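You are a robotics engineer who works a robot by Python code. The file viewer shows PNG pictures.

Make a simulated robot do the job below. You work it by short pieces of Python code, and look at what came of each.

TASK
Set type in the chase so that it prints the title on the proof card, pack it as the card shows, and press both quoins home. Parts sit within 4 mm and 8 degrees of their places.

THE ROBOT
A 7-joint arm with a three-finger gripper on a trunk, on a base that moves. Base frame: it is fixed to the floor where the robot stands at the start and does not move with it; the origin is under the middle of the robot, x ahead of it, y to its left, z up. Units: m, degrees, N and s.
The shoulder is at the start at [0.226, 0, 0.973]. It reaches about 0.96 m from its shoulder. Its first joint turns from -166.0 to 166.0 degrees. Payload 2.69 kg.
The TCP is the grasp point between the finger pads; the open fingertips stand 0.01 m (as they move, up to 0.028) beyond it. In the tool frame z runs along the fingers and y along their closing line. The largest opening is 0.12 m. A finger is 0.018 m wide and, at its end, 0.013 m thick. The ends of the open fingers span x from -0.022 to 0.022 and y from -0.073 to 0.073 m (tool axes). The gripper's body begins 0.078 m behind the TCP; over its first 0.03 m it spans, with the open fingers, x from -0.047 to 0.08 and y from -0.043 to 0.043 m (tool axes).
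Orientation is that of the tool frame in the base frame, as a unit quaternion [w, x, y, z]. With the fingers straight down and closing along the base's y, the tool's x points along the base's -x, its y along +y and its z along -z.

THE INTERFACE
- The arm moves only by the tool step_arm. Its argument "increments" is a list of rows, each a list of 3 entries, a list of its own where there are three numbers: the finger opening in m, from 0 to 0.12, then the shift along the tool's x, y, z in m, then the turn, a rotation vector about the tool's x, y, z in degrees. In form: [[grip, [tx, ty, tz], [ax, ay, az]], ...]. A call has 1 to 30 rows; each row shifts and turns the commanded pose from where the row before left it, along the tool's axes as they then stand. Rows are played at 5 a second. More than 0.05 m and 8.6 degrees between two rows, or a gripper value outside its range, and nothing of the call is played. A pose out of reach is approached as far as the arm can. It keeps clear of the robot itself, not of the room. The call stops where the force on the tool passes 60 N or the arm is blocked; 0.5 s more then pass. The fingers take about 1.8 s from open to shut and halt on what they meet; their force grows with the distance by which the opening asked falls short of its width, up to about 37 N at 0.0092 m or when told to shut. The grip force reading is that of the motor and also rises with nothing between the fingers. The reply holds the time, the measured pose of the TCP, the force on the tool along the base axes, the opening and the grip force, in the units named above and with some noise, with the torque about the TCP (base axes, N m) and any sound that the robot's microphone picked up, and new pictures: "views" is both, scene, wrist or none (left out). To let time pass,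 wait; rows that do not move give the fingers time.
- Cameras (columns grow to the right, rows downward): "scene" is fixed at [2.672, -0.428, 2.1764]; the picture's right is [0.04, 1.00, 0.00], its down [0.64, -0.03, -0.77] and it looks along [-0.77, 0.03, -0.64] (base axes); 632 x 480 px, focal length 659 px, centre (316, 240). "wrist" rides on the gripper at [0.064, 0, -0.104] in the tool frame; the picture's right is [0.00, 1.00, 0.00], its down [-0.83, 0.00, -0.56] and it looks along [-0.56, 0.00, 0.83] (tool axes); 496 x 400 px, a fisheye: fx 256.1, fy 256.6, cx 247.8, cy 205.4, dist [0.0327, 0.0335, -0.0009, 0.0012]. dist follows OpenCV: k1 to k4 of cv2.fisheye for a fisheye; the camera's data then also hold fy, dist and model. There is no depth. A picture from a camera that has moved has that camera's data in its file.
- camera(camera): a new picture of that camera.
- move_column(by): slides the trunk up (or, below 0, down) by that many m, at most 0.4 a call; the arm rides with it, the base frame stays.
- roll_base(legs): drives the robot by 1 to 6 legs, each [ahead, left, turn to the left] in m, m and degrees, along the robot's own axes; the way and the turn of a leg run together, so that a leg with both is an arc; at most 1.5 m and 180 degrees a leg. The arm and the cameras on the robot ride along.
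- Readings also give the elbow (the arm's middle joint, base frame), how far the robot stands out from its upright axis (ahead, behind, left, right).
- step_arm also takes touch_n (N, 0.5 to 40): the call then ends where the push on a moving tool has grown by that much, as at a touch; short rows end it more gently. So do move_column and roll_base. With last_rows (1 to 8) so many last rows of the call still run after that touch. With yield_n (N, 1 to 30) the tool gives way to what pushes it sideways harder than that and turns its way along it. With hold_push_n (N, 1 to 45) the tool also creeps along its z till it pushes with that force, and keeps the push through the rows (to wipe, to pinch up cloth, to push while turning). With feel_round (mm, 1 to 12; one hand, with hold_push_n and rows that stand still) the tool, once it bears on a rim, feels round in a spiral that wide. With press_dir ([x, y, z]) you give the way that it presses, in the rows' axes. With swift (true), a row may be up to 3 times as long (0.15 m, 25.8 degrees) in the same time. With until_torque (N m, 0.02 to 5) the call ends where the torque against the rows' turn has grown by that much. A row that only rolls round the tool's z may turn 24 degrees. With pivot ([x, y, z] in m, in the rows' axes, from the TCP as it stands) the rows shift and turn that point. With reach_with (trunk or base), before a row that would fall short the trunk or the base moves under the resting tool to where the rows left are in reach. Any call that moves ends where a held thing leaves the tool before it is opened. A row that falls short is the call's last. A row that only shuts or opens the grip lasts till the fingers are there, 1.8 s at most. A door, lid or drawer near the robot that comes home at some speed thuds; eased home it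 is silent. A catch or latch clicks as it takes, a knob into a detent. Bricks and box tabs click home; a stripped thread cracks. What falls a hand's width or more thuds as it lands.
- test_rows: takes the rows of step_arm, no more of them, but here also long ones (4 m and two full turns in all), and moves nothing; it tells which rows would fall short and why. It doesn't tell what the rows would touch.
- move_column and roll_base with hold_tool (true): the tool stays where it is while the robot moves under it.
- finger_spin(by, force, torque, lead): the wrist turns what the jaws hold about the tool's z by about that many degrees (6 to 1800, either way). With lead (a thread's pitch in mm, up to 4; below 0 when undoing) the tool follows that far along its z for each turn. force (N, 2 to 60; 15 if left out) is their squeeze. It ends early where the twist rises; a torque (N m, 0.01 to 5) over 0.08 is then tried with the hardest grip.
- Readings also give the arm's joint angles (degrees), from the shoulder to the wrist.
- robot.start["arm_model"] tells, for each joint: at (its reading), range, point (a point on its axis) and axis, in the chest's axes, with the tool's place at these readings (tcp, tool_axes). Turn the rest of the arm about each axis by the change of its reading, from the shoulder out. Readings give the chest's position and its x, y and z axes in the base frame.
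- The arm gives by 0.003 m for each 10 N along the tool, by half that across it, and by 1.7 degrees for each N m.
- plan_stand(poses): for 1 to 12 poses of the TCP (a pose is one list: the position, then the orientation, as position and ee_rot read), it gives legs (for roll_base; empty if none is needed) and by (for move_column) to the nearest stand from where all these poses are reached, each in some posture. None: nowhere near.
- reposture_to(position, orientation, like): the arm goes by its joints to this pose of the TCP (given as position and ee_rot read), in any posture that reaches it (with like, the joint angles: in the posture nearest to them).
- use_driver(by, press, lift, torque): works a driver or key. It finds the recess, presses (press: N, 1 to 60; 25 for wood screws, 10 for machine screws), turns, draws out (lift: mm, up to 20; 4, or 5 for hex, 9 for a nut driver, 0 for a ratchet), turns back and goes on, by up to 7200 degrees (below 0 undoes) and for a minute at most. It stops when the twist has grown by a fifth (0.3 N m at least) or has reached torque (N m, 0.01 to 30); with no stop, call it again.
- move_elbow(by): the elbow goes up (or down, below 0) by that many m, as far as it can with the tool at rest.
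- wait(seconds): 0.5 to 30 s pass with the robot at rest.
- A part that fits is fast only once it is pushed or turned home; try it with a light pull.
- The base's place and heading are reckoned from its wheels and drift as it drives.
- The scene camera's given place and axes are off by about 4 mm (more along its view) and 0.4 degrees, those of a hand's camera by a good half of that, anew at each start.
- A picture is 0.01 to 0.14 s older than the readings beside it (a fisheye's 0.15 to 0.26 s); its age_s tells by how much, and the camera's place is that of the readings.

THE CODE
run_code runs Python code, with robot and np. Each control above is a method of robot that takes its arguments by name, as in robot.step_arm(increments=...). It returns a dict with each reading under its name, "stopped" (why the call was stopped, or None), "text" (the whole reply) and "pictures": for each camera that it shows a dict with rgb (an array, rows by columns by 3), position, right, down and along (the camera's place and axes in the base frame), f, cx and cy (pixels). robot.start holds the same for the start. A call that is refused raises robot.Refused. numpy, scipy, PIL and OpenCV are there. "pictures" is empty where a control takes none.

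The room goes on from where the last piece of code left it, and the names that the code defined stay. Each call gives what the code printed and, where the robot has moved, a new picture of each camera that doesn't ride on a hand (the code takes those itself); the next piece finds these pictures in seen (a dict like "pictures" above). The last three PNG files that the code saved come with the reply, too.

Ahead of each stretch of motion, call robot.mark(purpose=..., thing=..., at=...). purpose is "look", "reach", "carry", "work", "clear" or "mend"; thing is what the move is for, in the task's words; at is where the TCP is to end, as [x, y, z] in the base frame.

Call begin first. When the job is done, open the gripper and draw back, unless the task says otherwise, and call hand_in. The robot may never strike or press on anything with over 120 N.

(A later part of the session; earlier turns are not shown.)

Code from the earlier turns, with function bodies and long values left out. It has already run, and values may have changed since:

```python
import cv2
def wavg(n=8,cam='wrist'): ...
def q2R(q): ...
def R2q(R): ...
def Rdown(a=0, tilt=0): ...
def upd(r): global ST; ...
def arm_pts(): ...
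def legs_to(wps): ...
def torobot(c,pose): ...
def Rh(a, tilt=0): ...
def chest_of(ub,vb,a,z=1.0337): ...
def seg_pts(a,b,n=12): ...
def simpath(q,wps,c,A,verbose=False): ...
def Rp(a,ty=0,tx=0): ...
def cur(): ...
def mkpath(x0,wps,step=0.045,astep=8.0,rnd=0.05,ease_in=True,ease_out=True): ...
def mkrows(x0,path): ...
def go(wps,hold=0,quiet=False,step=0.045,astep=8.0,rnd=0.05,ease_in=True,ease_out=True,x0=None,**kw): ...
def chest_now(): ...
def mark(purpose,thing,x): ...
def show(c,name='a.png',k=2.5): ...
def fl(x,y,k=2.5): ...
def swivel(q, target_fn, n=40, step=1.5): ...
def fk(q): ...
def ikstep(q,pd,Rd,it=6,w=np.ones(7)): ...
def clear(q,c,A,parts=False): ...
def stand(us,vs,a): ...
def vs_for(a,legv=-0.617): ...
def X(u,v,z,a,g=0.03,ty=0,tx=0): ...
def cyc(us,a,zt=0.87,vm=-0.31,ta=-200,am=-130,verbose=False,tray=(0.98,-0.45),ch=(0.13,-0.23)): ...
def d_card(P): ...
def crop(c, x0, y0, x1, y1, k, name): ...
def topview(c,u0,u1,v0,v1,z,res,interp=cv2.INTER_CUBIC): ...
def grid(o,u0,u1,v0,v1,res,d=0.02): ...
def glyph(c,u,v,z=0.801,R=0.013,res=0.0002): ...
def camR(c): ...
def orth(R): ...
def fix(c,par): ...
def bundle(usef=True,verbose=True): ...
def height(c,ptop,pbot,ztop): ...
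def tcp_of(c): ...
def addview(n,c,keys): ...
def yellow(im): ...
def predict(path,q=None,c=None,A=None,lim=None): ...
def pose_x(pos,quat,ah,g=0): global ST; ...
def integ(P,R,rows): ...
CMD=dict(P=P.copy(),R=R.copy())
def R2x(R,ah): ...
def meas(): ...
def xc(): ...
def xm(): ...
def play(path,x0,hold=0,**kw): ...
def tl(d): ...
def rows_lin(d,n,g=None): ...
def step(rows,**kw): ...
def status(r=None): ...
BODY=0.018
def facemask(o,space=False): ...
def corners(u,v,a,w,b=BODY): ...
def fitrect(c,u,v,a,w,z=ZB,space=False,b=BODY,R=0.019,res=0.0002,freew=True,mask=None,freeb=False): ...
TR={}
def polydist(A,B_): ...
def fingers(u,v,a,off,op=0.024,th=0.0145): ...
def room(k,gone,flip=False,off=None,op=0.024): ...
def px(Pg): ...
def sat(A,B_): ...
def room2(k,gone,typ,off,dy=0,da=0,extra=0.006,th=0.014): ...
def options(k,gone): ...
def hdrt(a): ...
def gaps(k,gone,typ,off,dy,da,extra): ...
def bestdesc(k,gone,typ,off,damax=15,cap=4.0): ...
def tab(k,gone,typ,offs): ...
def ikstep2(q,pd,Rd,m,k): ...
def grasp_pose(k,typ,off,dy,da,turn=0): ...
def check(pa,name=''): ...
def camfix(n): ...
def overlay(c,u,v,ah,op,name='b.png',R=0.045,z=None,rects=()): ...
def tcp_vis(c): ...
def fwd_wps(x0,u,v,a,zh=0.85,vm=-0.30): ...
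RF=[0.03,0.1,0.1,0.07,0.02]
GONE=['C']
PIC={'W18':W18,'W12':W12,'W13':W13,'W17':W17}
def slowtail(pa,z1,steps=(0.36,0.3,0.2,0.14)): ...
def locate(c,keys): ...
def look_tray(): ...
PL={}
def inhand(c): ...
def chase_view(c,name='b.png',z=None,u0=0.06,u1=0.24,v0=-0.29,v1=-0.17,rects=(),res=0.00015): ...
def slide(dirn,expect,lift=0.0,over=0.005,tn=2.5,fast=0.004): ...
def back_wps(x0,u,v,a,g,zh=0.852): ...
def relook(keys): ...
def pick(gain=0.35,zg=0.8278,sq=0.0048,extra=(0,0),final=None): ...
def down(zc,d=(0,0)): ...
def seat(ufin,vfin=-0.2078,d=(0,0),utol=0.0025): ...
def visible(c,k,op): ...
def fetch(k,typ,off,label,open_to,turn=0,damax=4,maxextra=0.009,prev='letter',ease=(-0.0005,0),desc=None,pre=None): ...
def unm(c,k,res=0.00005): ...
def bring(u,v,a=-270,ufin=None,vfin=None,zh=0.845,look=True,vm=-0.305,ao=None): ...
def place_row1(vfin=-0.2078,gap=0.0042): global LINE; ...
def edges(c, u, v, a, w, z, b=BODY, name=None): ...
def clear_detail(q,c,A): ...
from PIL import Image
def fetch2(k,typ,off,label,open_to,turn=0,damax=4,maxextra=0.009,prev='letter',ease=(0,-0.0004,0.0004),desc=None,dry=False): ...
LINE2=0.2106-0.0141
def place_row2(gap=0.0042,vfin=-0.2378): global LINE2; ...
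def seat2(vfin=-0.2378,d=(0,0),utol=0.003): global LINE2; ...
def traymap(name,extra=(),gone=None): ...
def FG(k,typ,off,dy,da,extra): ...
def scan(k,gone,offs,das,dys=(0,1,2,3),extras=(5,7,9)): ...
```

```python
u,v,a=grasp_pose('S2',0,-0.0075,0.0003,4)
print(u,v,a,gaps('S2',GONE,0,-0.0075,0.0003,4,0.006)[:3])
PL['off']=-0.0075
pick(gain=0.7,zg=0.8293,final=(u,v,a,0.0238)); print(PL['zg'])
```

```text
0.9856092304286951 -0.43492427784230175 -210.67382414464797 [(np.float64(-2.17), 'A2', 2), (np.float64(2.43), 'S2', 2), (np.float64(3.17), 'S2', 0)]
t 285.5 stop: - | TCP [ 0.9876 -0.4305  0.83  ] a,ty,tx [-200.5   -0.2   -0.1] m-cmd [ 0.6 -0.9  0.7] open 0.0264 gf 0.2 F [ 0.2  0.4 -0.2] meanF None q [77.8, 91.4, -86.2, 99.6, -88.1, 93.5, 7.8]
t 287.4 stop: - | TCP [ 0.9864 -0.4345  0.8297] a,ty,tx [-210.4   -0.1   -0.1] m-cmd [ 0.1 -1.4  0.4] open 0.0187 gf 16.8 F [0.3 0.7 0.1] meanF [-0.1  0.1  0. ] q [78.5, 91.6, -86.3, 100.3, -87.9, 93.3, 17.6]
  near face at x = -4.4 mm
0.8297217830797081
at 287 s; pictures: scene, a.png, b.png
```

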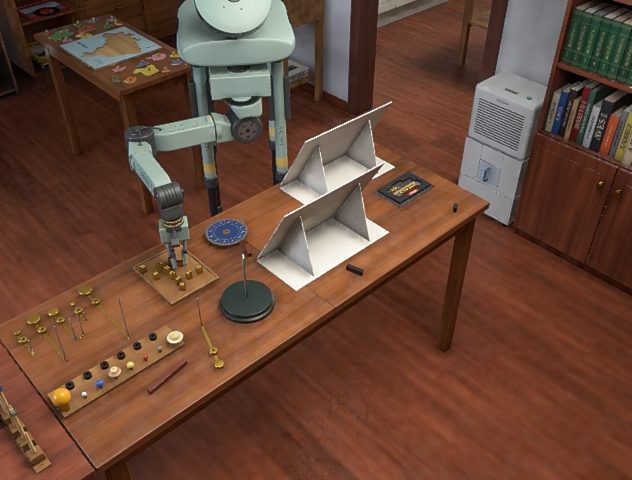

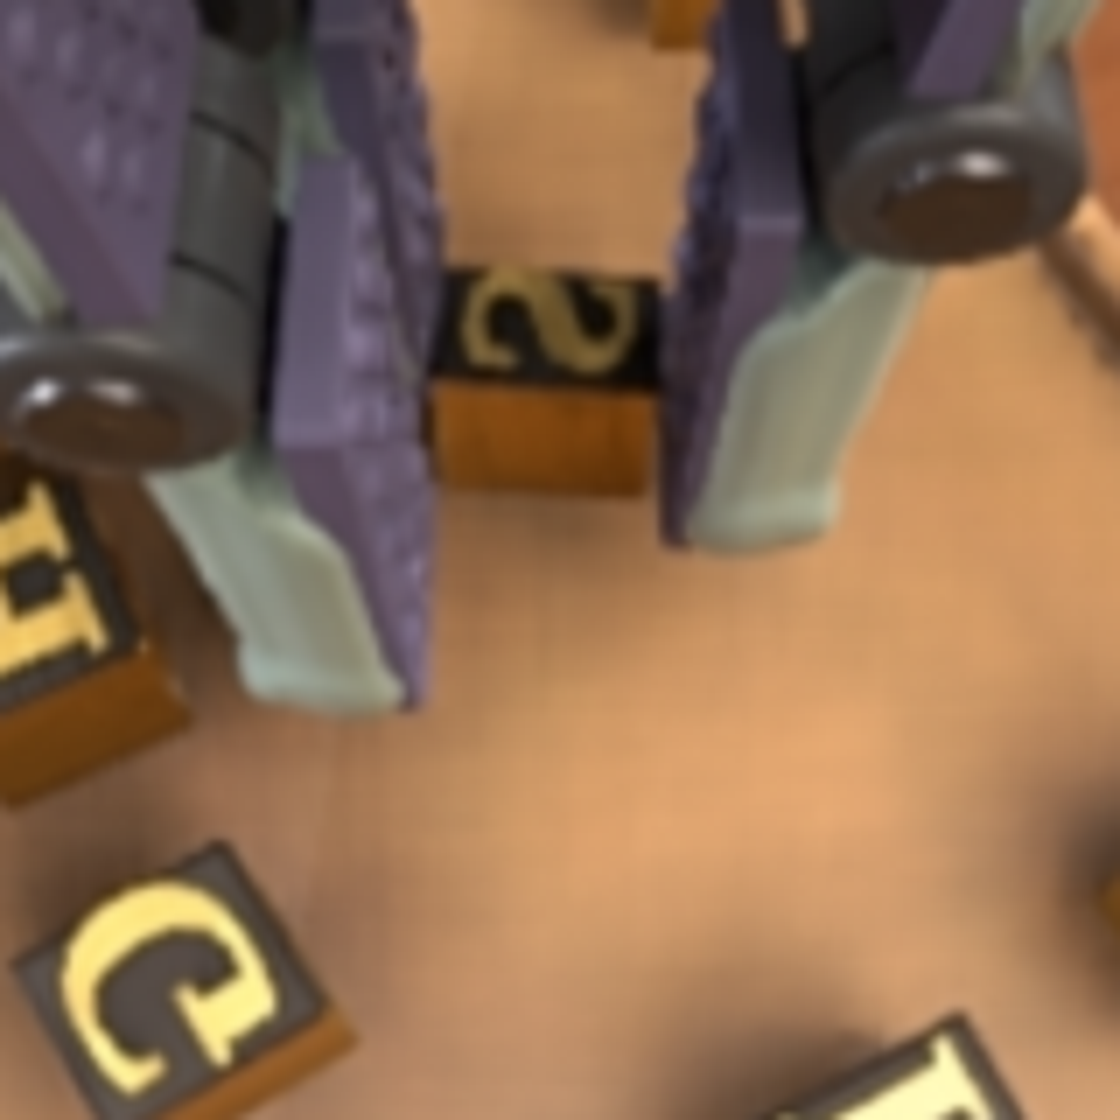

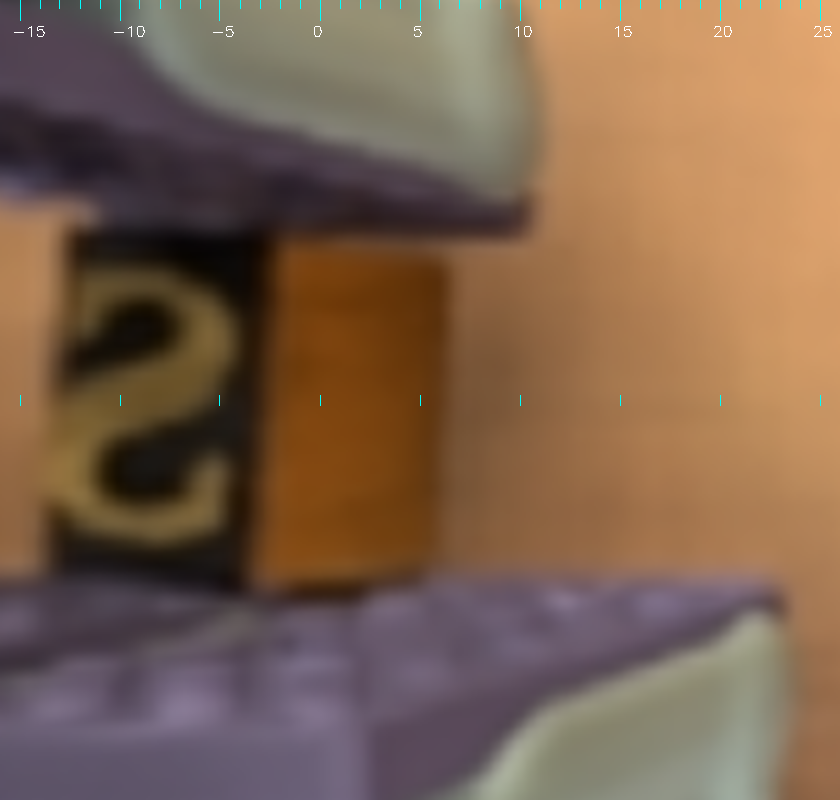

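```python
PL['xr']=-0.003
if bring(0.1548,-0.2430,ufin=0.1548,vfin=-0.238,look=False):
    c=wavg(12); PIC['over_S2']=c; chase_view(c,'b.png',rects=[(CMD['P'][0]-0.008,CMD['P'][1],0,0.0103)])
```

```text
rows 27 end q [ -35.  111. -108.   88.  -67.   74.  171.] arm 0.053 hand 0.050 leg 0.019 err 0.0001 j7 18.0 172.0
t 292.7 stop: - | TCP [ 0.1546 -0.2428  0.8455] a,ty,tx [-269.8   -0.1    0.1] m-cmd [-0.2  0.2  0.5] open 0.0187 gf 16.8 F [ 0.6 -0.4  0.1] meanF None q [-33.3, 110.2, -104.2, 88.3, -68.9, 77.3, 171.9]
at 293 s; pictures: scene, b.png
```

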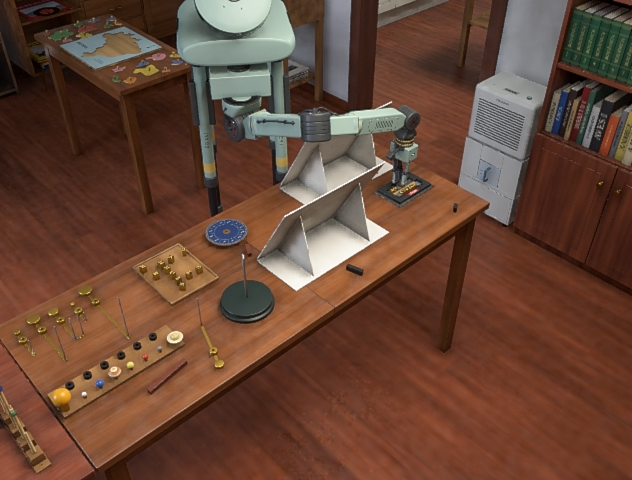

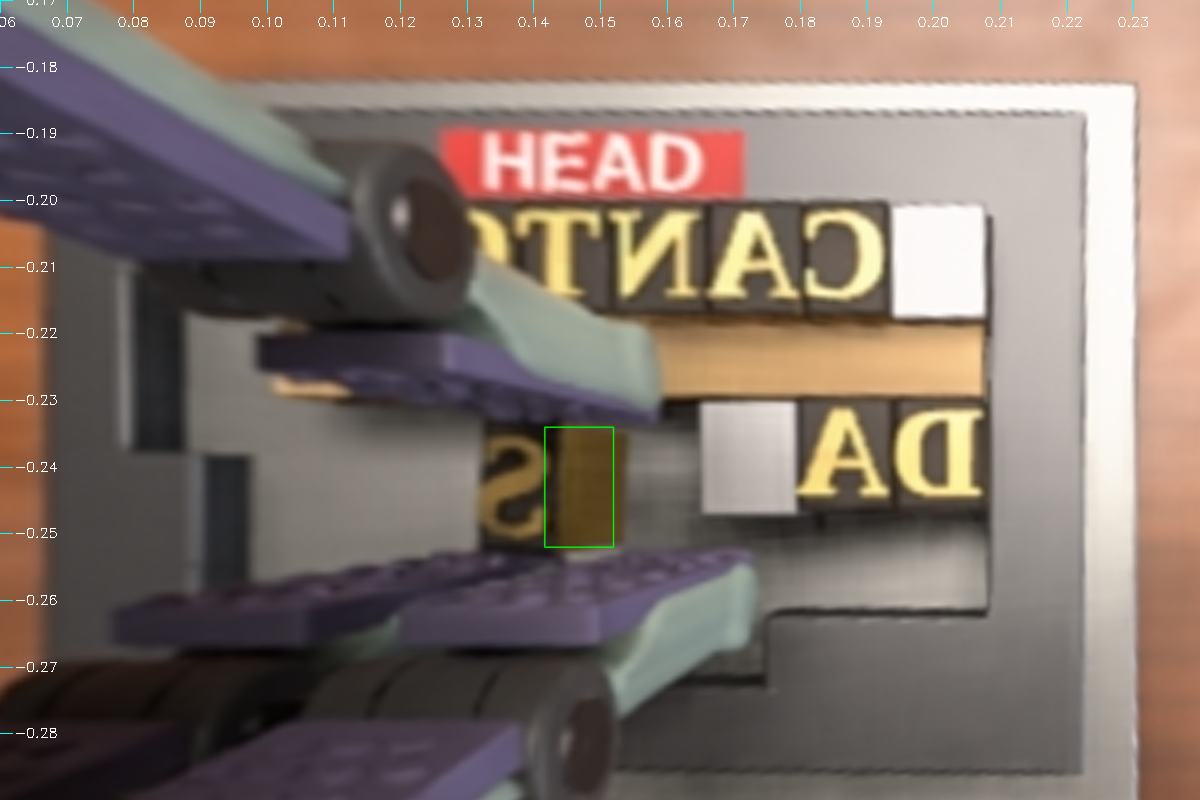

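```python
r=down(PL['zg']+0.0012,(-0.0012,0.0008)); status(r); zc=CMD['P'][2]; print(zc-PL['zg'])
if r['stopped'] and abs(zc-PL['zg']-0.0012)<0.0024:
    r=slide([0,1,0],-0.238-CMD['P'][1],lift=0.0005,over=0.004)
c=wavg(12); PIC['seated_S2']=c; chase_view(c,'a.png')
```

```text
t 294.7 stop: stopped in row 8: the force on the tool changed by as much a | TCP [ 0.1541 -0.2421  0.8304] a,ty,tx [-269.8   -0.1    0.2] m-cmd [0.5 0.1 0. ] open 0.0187 gf 17.1 F [-0.3 -0.4  0.1] meanF None q [-33.7, 109.1, -105.3, 88.3, -69.9, 76.2, 172.1]
0.0006628262226329174
t 296.6 stop: stopped in row 7: the force on the tool changed by as much a | TCP [ 0.1526 -0.2385  0.8301] a,ty,tx [-269.9   -0.1    0.1] m-cmd [-1.   0.  -0.8] open 0.0187 gf 17.4 F [-0.4 -0.3  0. ] meanF None q [-34.1, 108.9, -105.4, 87.2, -69.9, 76.5, 171.5]
at 297 s; pictures: scene, a.png
```

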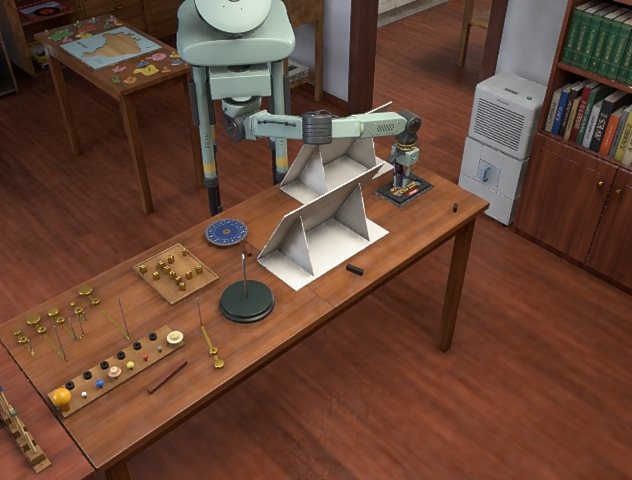

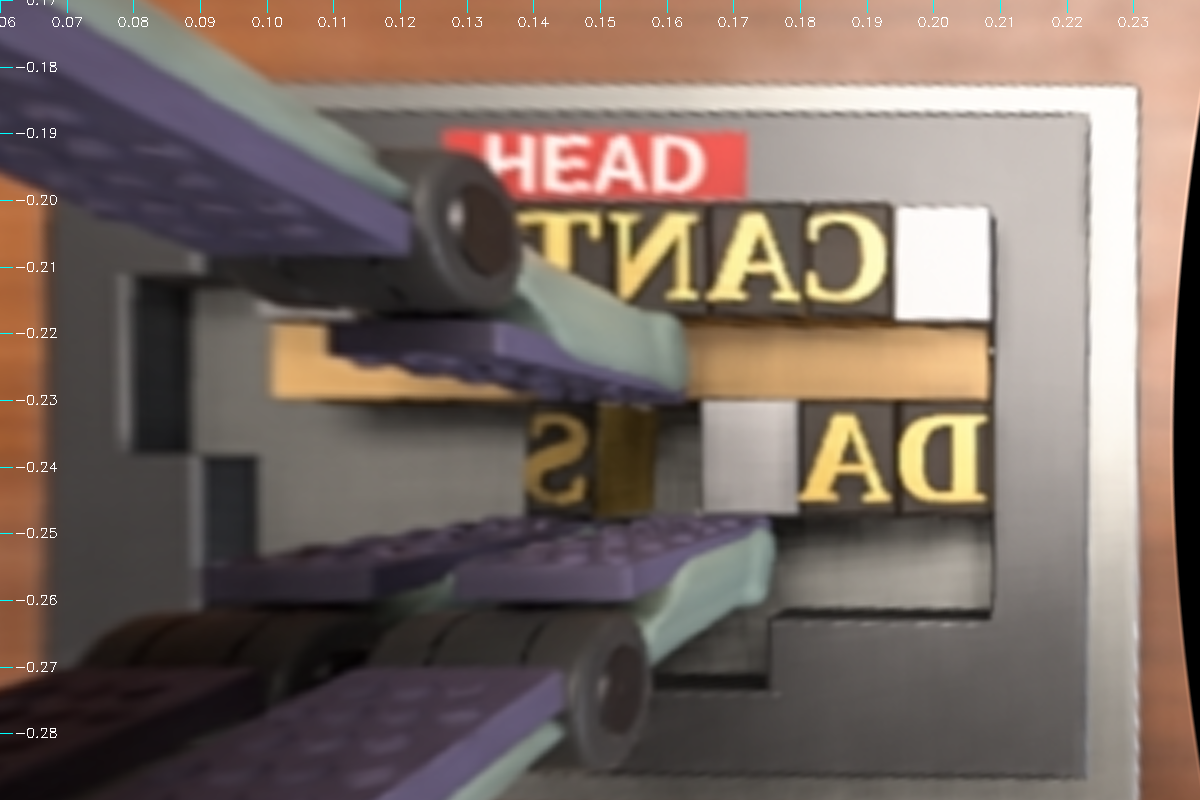

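```python
fetch2('E',0,0.005,'letter E',0.0212,prev='letter S',ease=(0,-0.0015,0.0002))
```

```text
E gaps [(4.5, 'E', 0), (4.5, 'E', 1), (4.5, 'E', 2)] pose 0.9444 -0.4814 -120.0 op 0.027
 rows 32 end q [ 86.  86. -80. 112. -90. 101. -69.] arm 0.050 hand 0.054 leg 0.002 err 0.0000 j7 -69.0 171.0
t 297.4 stop: - | TCP [ 0.1539 -0.2392  0.8316] a,ty,tx [-269.9   -0.1    0.1] m-cmd [0.3 0.8 0.5] open 0.0213 gf 0.0 F [ 0.5 -1.2  0.3] meanF None q [-33.9, 109.0, -105.4, 87.6, -69.9, 76.4, 171.7]
t 304.7 stop: - | TCP [ 0.9456 -0.4813  0.8422] a,ty,tx [-119.9   -0.1   -0.2] m-cmd [ 0.2 -1.  -1.3] open 0.0262 gf 0.0 F [-1.1  0.4 -0.9] meanF [0.1 0.3 0.2] q [87.3, 89.9, -83.0, 112.3, -87.5, 96.3, -69.6]
  located by [('E', 0.6), ('U', 0.5)] shift [ 0.4 -0.2  0.9]
  tip [ 0.9456 -0.4814  0.8147] a -119.7 wanted-tip mm [-1.2 -0.1] wanted-cmd [-1.  -1.2] target fit-map [ 0.6 -0.7] -0.6
  gaps now [(3.4, 'E', 0), (4.7, 'E', 1), (4.8, 'E', 2), (5.7, 'A2', 2)]
at 305 s; pictures: scene, b.png, a.png
```

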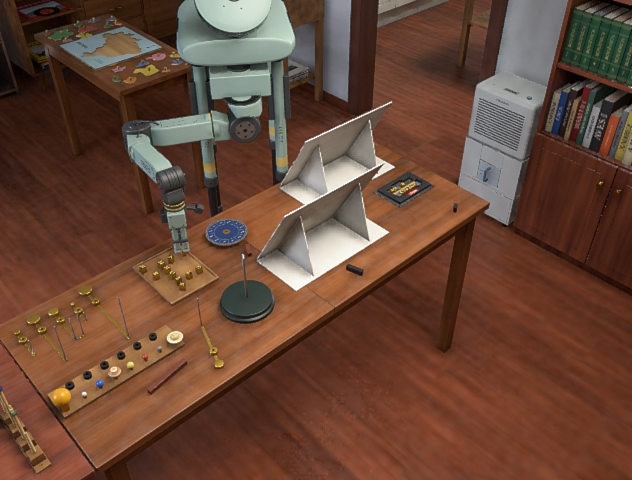

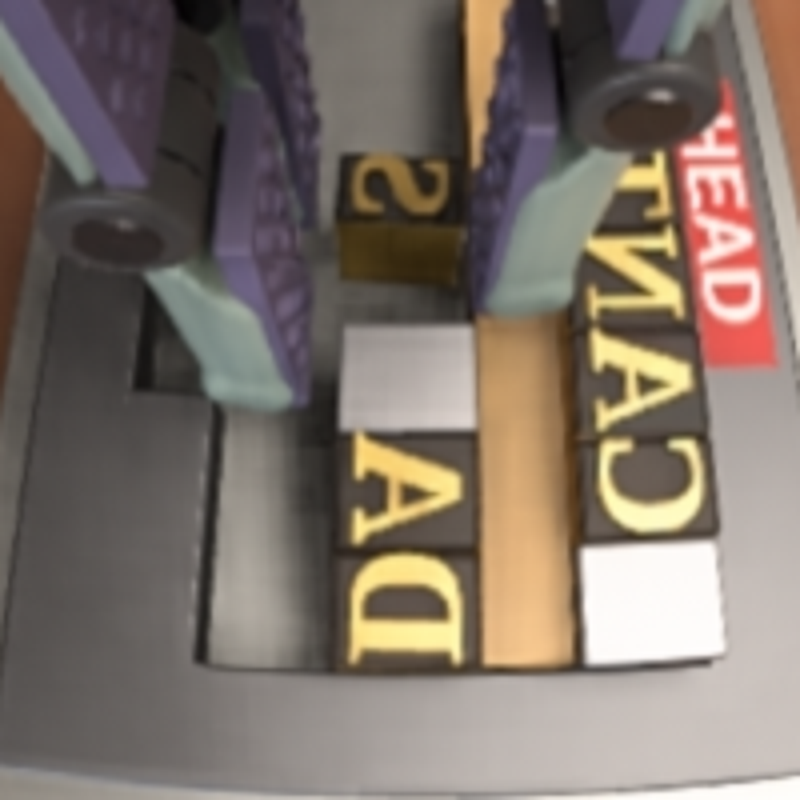

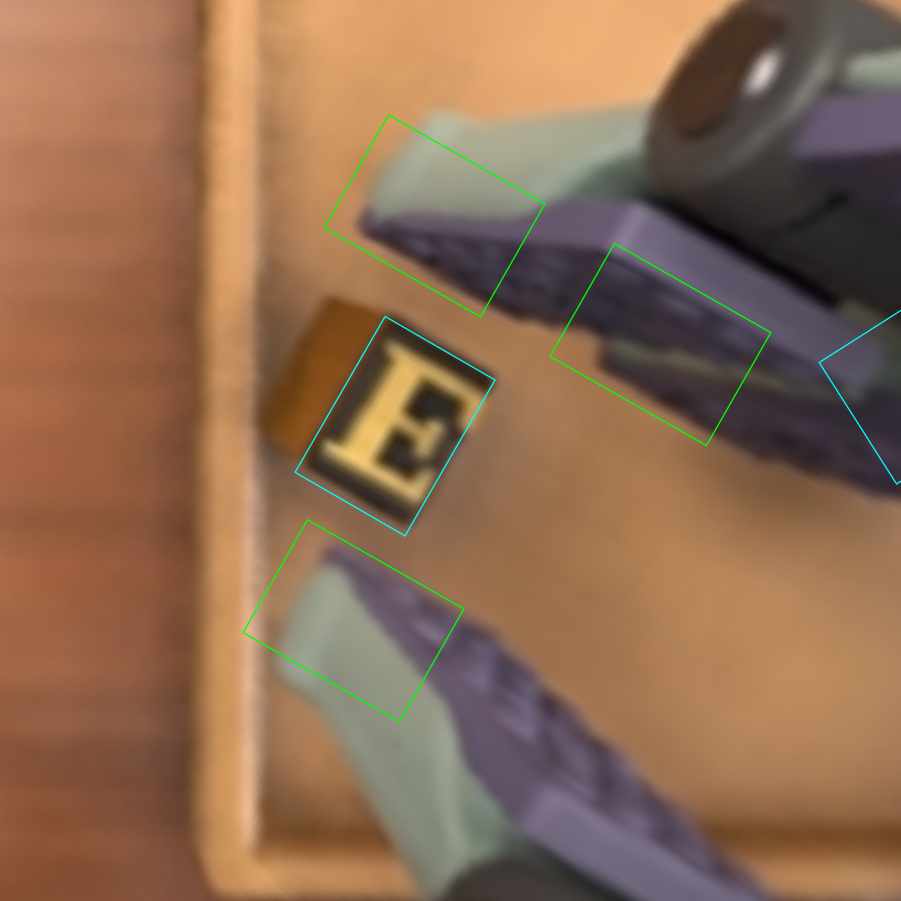

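```python
pick(gain=0.6,zg=0.8296); print(PL['zg'])
```

```text
t 306.5 stop: - | TCP [ 0.9441 -0.4815  0.8292] a,ty,tx [-119.9   -0.1   -0.2] m-cmd [-0.5 -1.2 -0.4] open 0.0262 gf 0.0 F [ 0.9 -0.2 -0.9] meanF None q [87.5, 89.0, -84.4, 112.7, -88.8, 95.4, -69.6]
t 307.5 stop: - | TCP [ 0.9442 -0.4815  0.8292] a,ty,tx [-119.9   -0.    -0.2] m-cmd [-0.4 -1.3 -0.4] open 0.0181 gf 15.9 F [-0.9 -0.3  0.6] meanF [-0.  -0.3  0. ] q [87.5, 89.0, -84.4, 112.7, -88.8, 95.4, -69.6]
  near face at x = 11.1 mm
0.8291916977115167
at 308 s; pictures: scene, a.png, b.png
```

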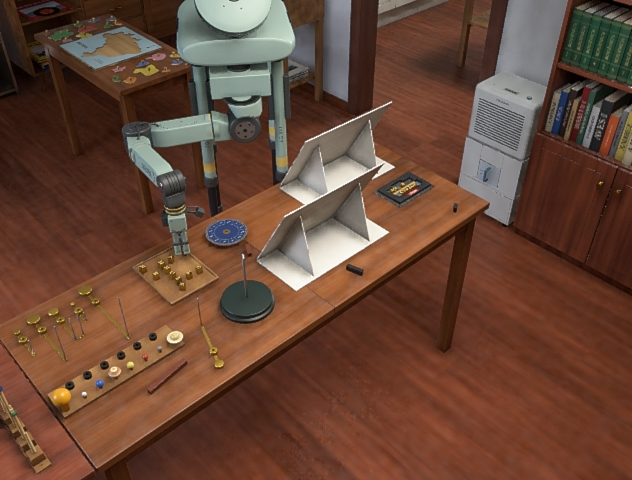

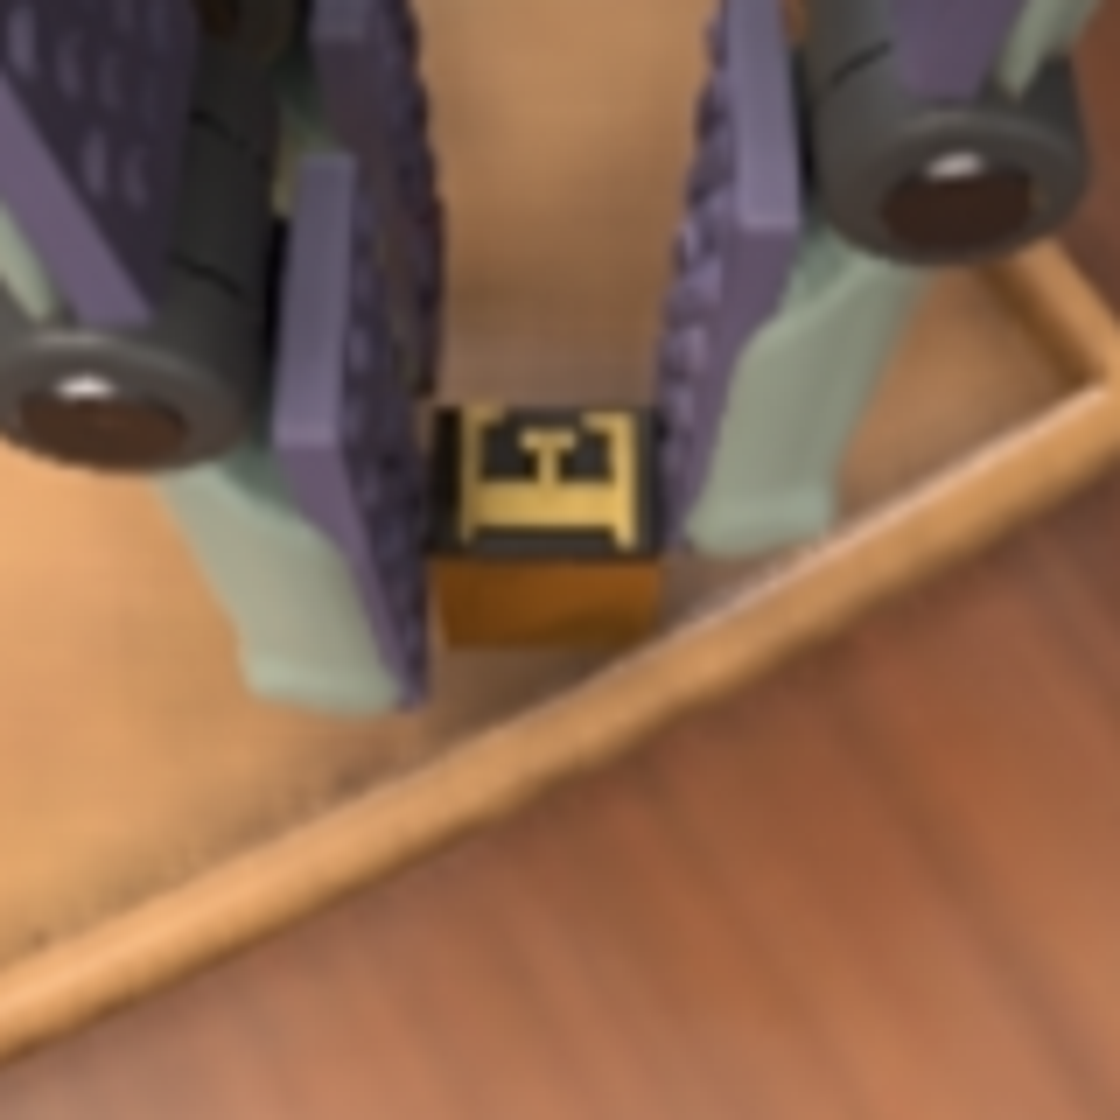

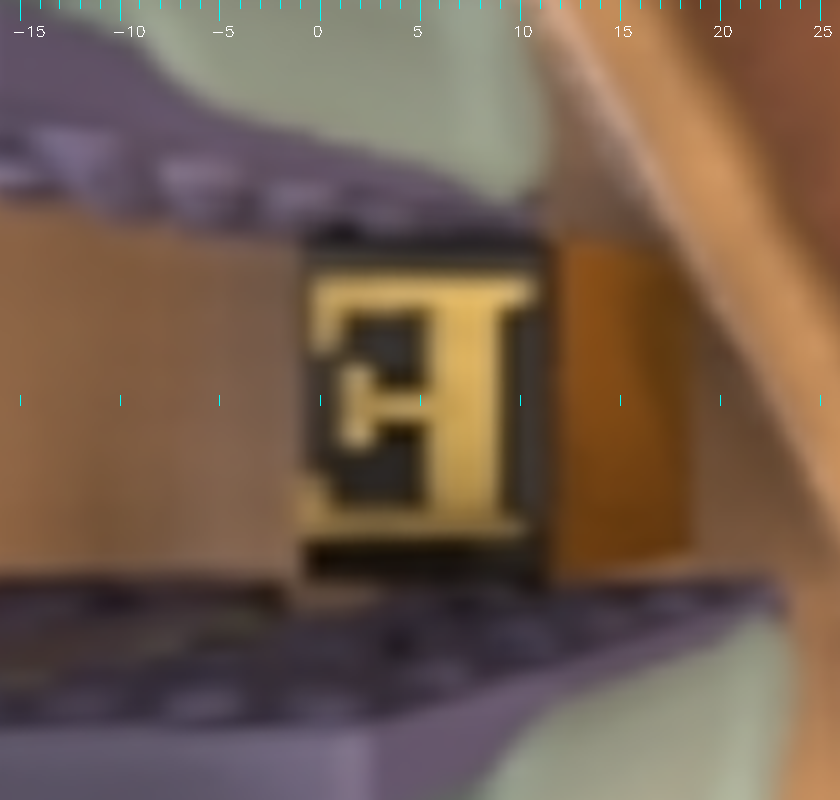

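```python
PL['xr']=0.0115
LINE2-=0.0104
uf=LINE2-0.0118-0.0005; PL['uf']=uf
if bring(0.1238,-0.2425,ufin=uf,vfin=-0.238,look=False):
    c=wavg(12); PIC['over_E']=c; chase_view(c,'b.png',rects=[(CMD['P'][0]+0.0054,CMD['P'][1],0,0.0127)])
```

```text
rows 35 end q [ -38.  114. -113.   86.  -63.   71.  169.] arm 0.053 hand 0.051 leg 0.000 err 0.0030 j7 -69.0 172.0
NOT OK
at 308 s; pictures: none, as the robot has not moved
```

```python
def bring_path(u,v,a=-270,zh=0.845,vm=-0.305,ao=0):
    x0=xc(); g=x0[6]; a0=x0[3]
    wp=[X(x0[0],x0[1],0.88,a0,g),X(0.70,-0.335,0.93,a+np.clip((a0-a)*0.3,-25,35),g),X(0.52,vm,0.938,a+np.clip((a0-a)*0.1,-7,10),g),X(0.29,vm+0.012,0.938,a+1,g),X(u+0.012,v-0.006,zh+0.028,a+ao,g),X(u,v,zh+0.013,a+ao,g)]
    pa=slowtail(mkpath(x0,wp,rnd=RF),zh,(0.42,0.34,0.24)); pa[-3:,3]=a+ao*np.array([0.55,0.2,0]); return pa
for ao in(0,-3,-5,-7):
    pa=bring_path(0.1238,-0.2425,ao=ao); o=predict(np.vstack([pa,X(0.1238,-0.2425,0.830,-270),X(0.1446,-0.238,0.83,-270),X(0.1446,-0.238,0.88,-270)]))
    print(ao,'arm',o[:,-4].min().round(3),'err',o[:,-1].max().round(4),np.argmax(o[:,-1]),len(o),o[-4:,-4].round(3),o[-2,:7].round())
```

```text
0 arm 0.043 err 0.0001 24 36 [0.047 0.043 0.052 0.068] [ -37.  111. -109.   86.  -66.   74.  170.]
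-3 arm 0.049 err 0.0001 25 36 [0.054 0.049 0.057 0.071] [ -37.  113. -111.   86.  -65.   72.  170.]
-5 arm 0.051 err 0.0001 24 36 [0.057 0.051 0.059 0.072] [ -37.  113. -112.   86.  -64.   72.  170.]
-7 arm 0.053 err 0.003 26 36 [0.062 0.053 0.06  0.073] [ -38.  114. -112.   86.  -63.   71.  169.]
at 308 s; pictures: none, as the robot has not moved
```

```python
if bring(0.1238,-0.2425,ufin=uf,vfin=-0.238,look=False,ao=-3):
    c=wavg(12); PIC['over_E']=c; chase_view(c,'b.png',rects=[(CMD['P'][0]+0.0054,CMD['P'][1],0,0.0127)])
```

```text
rows 35 end q [ -37.  113. -111.   86.  -65.   72.  170.] arm 0.048 hand 0.051 leg 0.000 err 0.0001 j7 -69.0 172.0
t 314.9 stop: - | TCP [ 0.1245 -0.241   0.8459] a,ty,tx [-270.3   -0.1   -0.1] m-cmd [0.7 1.5 0.9] open 0.0181 gf 16.3 F [-0.  -0.4 -0.3] meanF None q [-39.9, 113.3, -110.6, 82.3, -63.1, 74.6, 169.8]
at 315 s; pictures: scene, b.png
```

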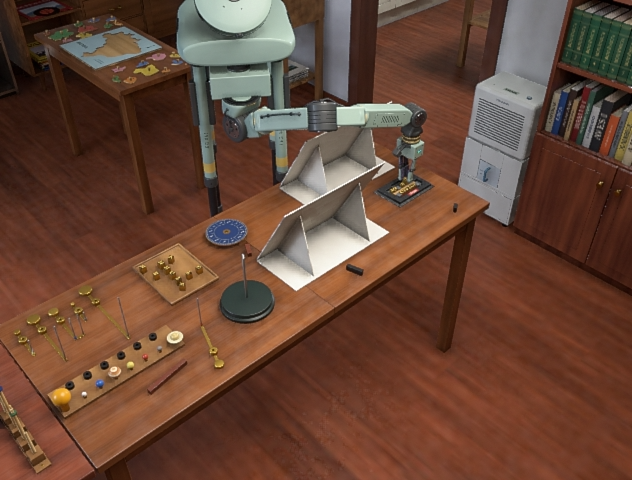

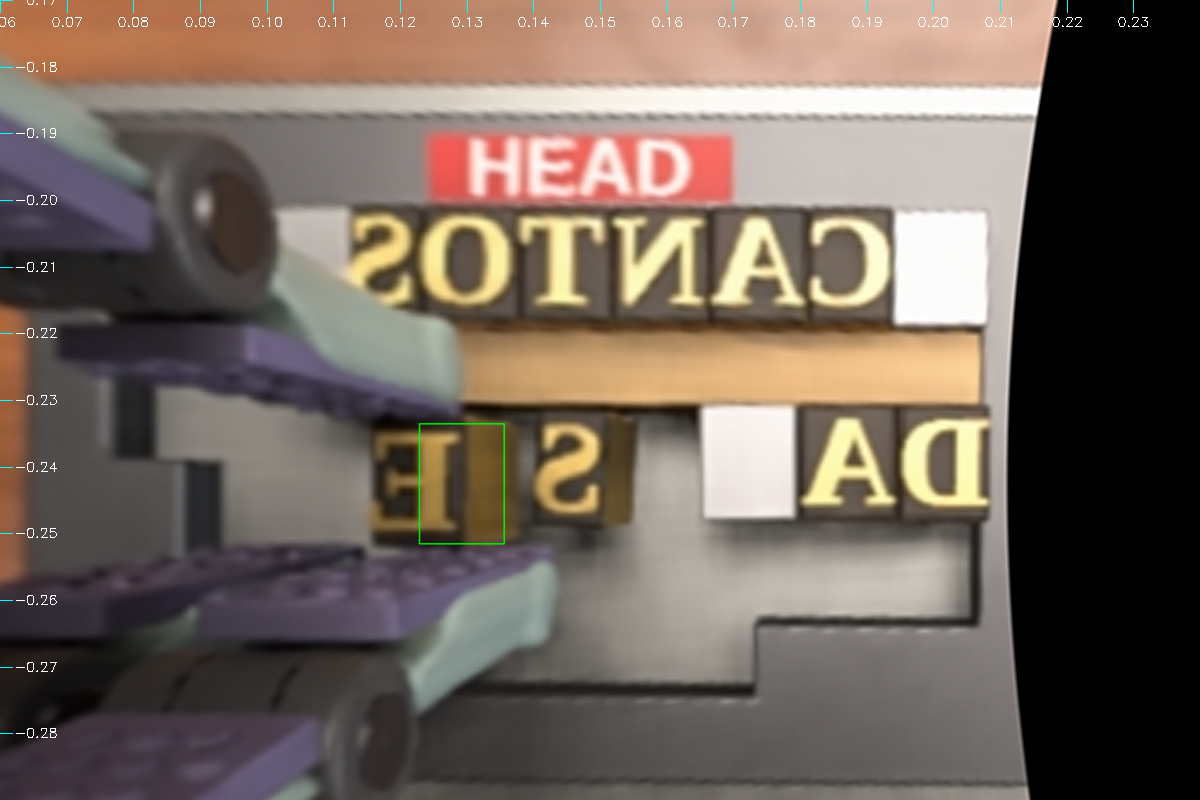

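```python
seat2(d=(-0.0005,-0.002))
```

```text
t 316.8 stop: stopped in row 7: the force on the tool changed by as much a | TCP [ 0.1243 -0.2419  0.8305] a,ty,tx [-270.3   -0.1   -0. ] m-cmd [1.  2.6 0. ] open 0.0181 gf 15.9 F [-0.9 -0.4 -0.6] meanF None q [-40.1, 112.2, -111.5, 82.9, -64.0, 73.2, 170.4]
t 319.1 stop: stopped in row 9: the force on the tool changed by as much a | TCP [ 0.1444 -0.2434  0.8316] a,ty,tx [-270.3    0.    -0.1] m-cmd [0.  1.1 0.4] open 0.0181 gf 15.7 F [-0.8  0.6 -0.7] meanF None q [-37.0, 113.3, -111.0, 86.6, -64.0, 72.2, 170.6]
   u off by -0.0 mm
t 320.7 stop: stopped in row 5: the force on the tool changed by as much a | TCP [ 0.1433 -0.2375  0.8307] a,ty,tx [-270.3   -0.    -0.1] m-cmd [-1.1  0.  -0.5] open 0.0181 gf 16.1 F [-0.9 -0.3  0.2] meanF None q [-37.2, 112.9, -111.2, 85.3, -64.0, 72.5, 169.7]
   v off by 0.3 mm
LINE2 0.14390000000000006 by touch 0.14398664555089277
arm clear 0.056
at 321 s; pictures: scene, a.png
```

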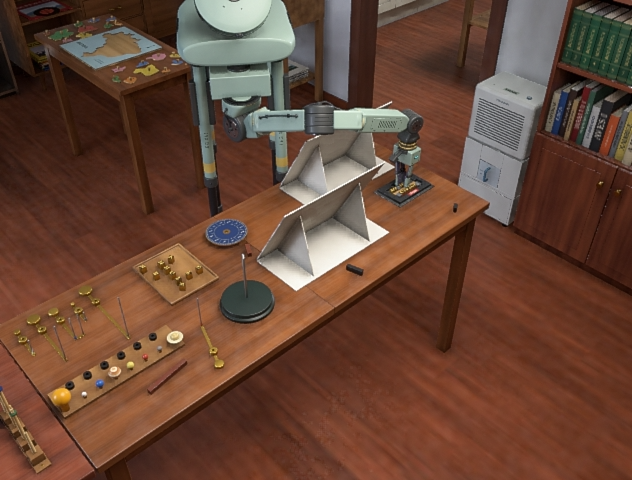

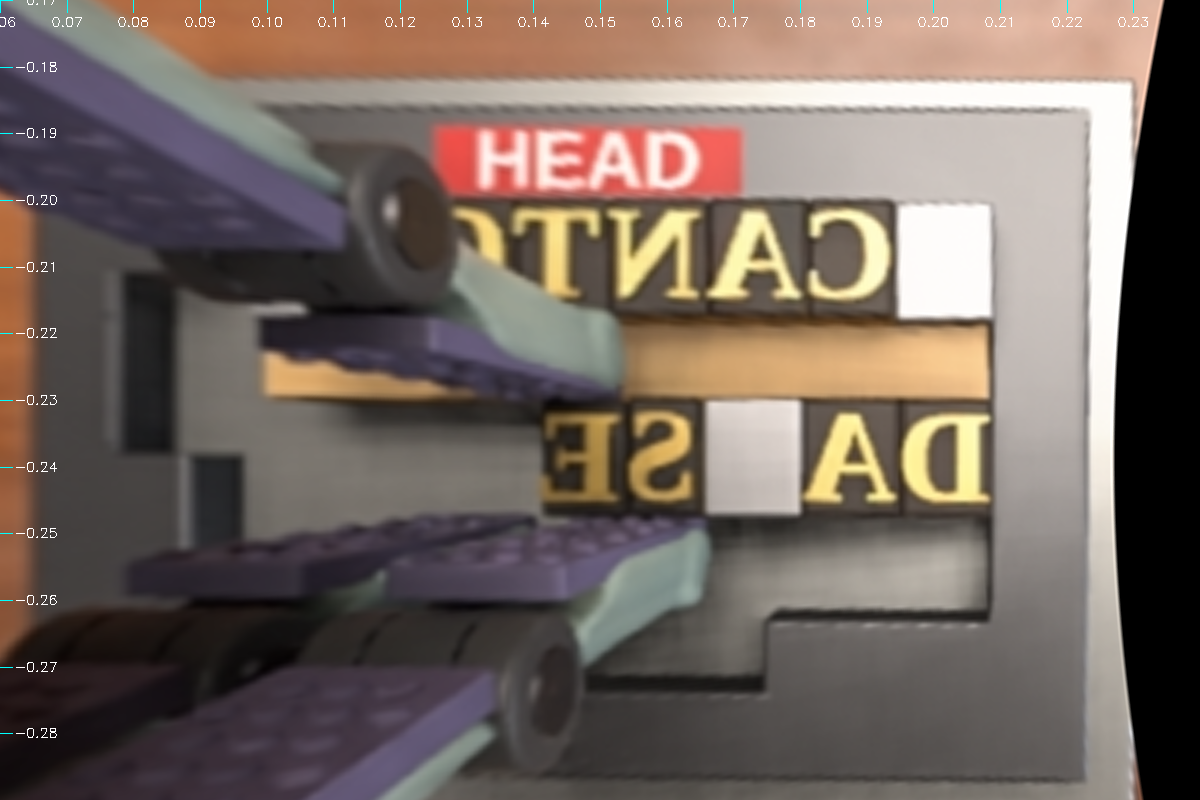

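```python
for off in(-7,-8,-9,-10,-11):
    print(off,[(da,float(min(x[0] for x in gaps('R1',GONE,0,off*1e-3,0.0005,da,0.003) if x[1]!='R1'))) for da in(0,2,4,6,8,12)])
print(gaps('R1',GONE,0,-0.0105,-0.0005,10,0.009)[:4])
```

```text
-7 [(0, -2.41), (2, -1.74), (4, -1.08), (6, -0.45), (8, 0.17), (12, 1.36)]
-8 [(0, -1.41), (2, -0.74), (4, -0.08), (6, 0.55), (8, 1.17), (12, 2.36)]
-9 [(0, -0.41), (2, 0.26), (4, 0.92), (6, 1.55), (8, 2.17), (12, 3.36)]
-10 [(0, 0.59), (2, 1.26), (4, 1.92), (6, 2.55), (8, 3.17), (12, 4.36)]
-11 [(0, 1.59), (2, 2.26), (4, 2.92), (6, 3.55), (8, 4.17), (12, 5.36)]
[(np.float64(3.9), 'R1', 2), (np.float64(4.06), 'R1', 0), (np.float64(4.27), 'F', 2), (np.float64(9.56), 'R1', 1)]
at 321 s; pictures: none, as the robot has not moved
```

```python
fetch2('R1',0,-0.0105,'letter R',0.0210,prev='letter E',ease=(0,-0.0016,0.0),desc=(-0.0005,9,0.009))
```

```text
R1 gaps [(3.98, 'F', 2), (3.99, 'R1', 2), (4.07, 'R1', 0)] pose 1.0445 -0.3398 -219.9 op 0.027
 rows 30 end q [ 60.  89. -82.  75. -93.  98.  20.] arm 0.057 hand 0.054 leg 0.050 err 0.0000 j7 20.0 170.0
t 321.5 stop: - | TCP [ 0.1442 -0.2389  0.8302] a,ty,tx [-270.3    0.    -0.1] m-cmd [-0.2  0.2 -1. ] open 0.0212 gf 0.1 F [-0.2 -1.2  0.4] meanF None q [-37.0, 113.0, -111.2, 85.8, -64.0, 72.3, 169.9]
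t 328.5 stop: - | TCP [ 1.0436 -0.3407  0.8436] a,ty,tx [-220.    -0.2    0.3] m-cmd [-1.9 -2.1  0.1] open 0.0264 gf 0.2 F [ 0.5  0.5 -0.4] meanF [-0.2 -0.1 -0. ] q [60.9, 93.2, -86.7, 75.3, -87.5, 93.7, 20.0]
  located by [('R1', 0.2)] shift [-1.2 -0.3  0.4]
  tip [ 1.0416 -0.3411  0.8161] a -219.9 wanted-tip mm [2.9 1.3] wanted-cmd [-1.  -1.2] target fit-map [-1.3 -0.7] 0.1
  gaps now [(1.1, 'F', 2), (2.6, 'R1', 2), (4.7, 'R1', 0), (6.2, 'R1', 1)]
at 329 s; pictures: scene, b.png, a.png
```

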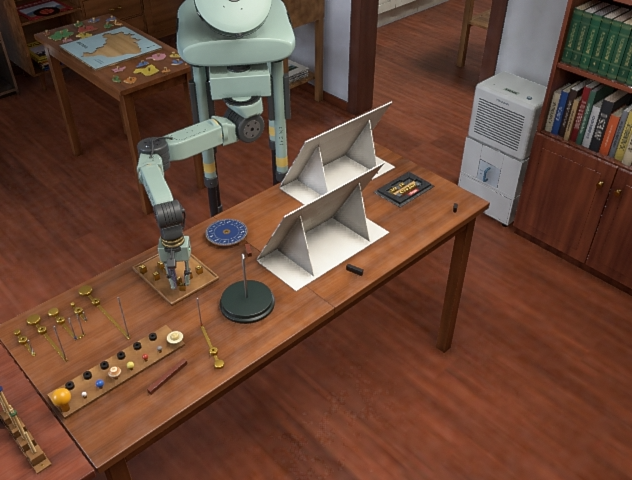

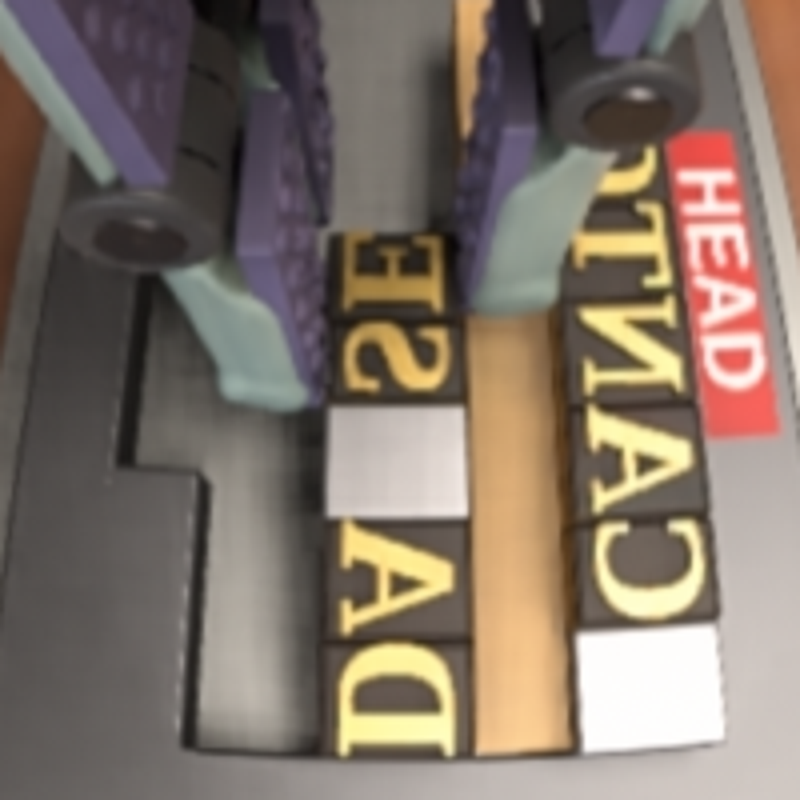

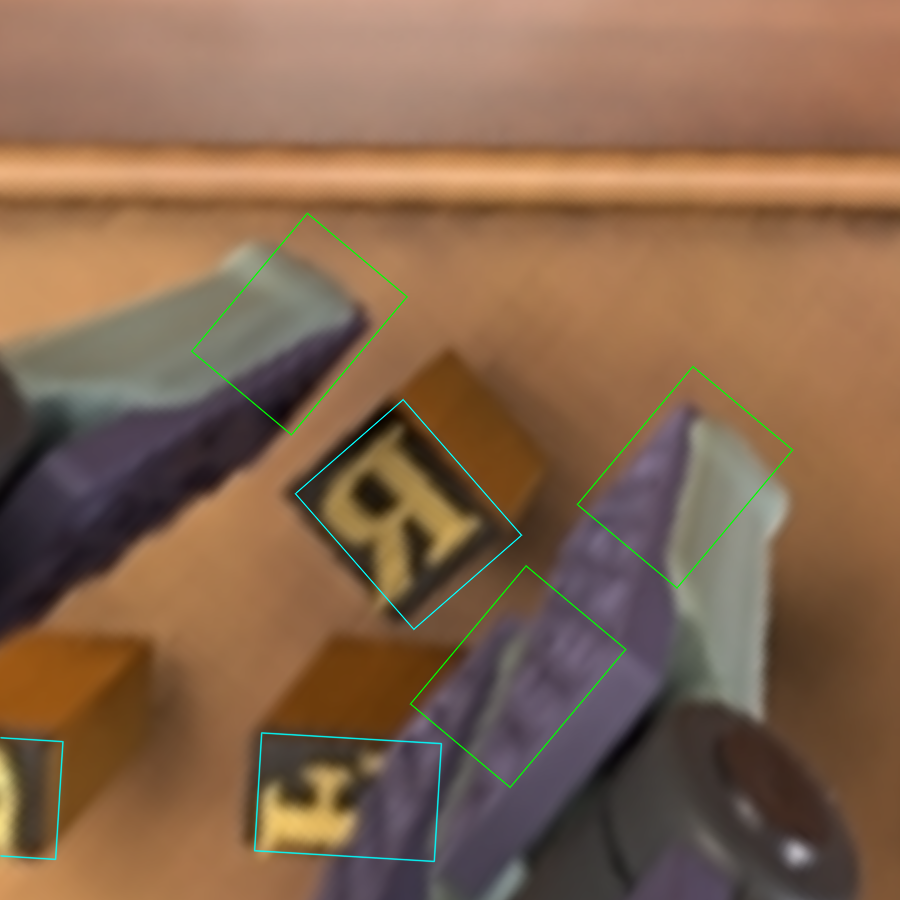

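```python
u,v,a=grasp_pose('R1',0,-0.0085,0.0003,2.5); PL['off']=-0.0085
pick(gain=0.6,zg=0.8293,extra=(0,0.0003),final=(u,v,a,0.0236)); print(PL['zg'])
```

```text
t 330.4 stop: - | TCP [ 1.0461 -0.3395  0.8291] a,ty,tx [-219.9   -0.2    0.4] m-cmd [-1.2 -2.  -0.2] open 0.0264 gf 0.1 F [ 0.2  0.6 -0.6] meanF None q [60.5, 92.1, -87.7, 74.7, -88.3, 92.6, 19.7]
t 332.2 stop: - | TCP [ 1.0441 -0.3417  0.8289] a,ty,tx [-226.7   -0.2    0.3] m-cmd [-2.  -2.5 -0.4] open 0.0186 gf 14.9 F [0.2 0.4 0.1] meanF [-0.2 -0.1 -0.1] q [61.0, 92.3, -87.7, 75.5, -88.2, 92.5, 26.6]
  near face at x = -3.0 mm
0.8288704413685312
at 332 s; pictures: scene, a.png, b.png
```

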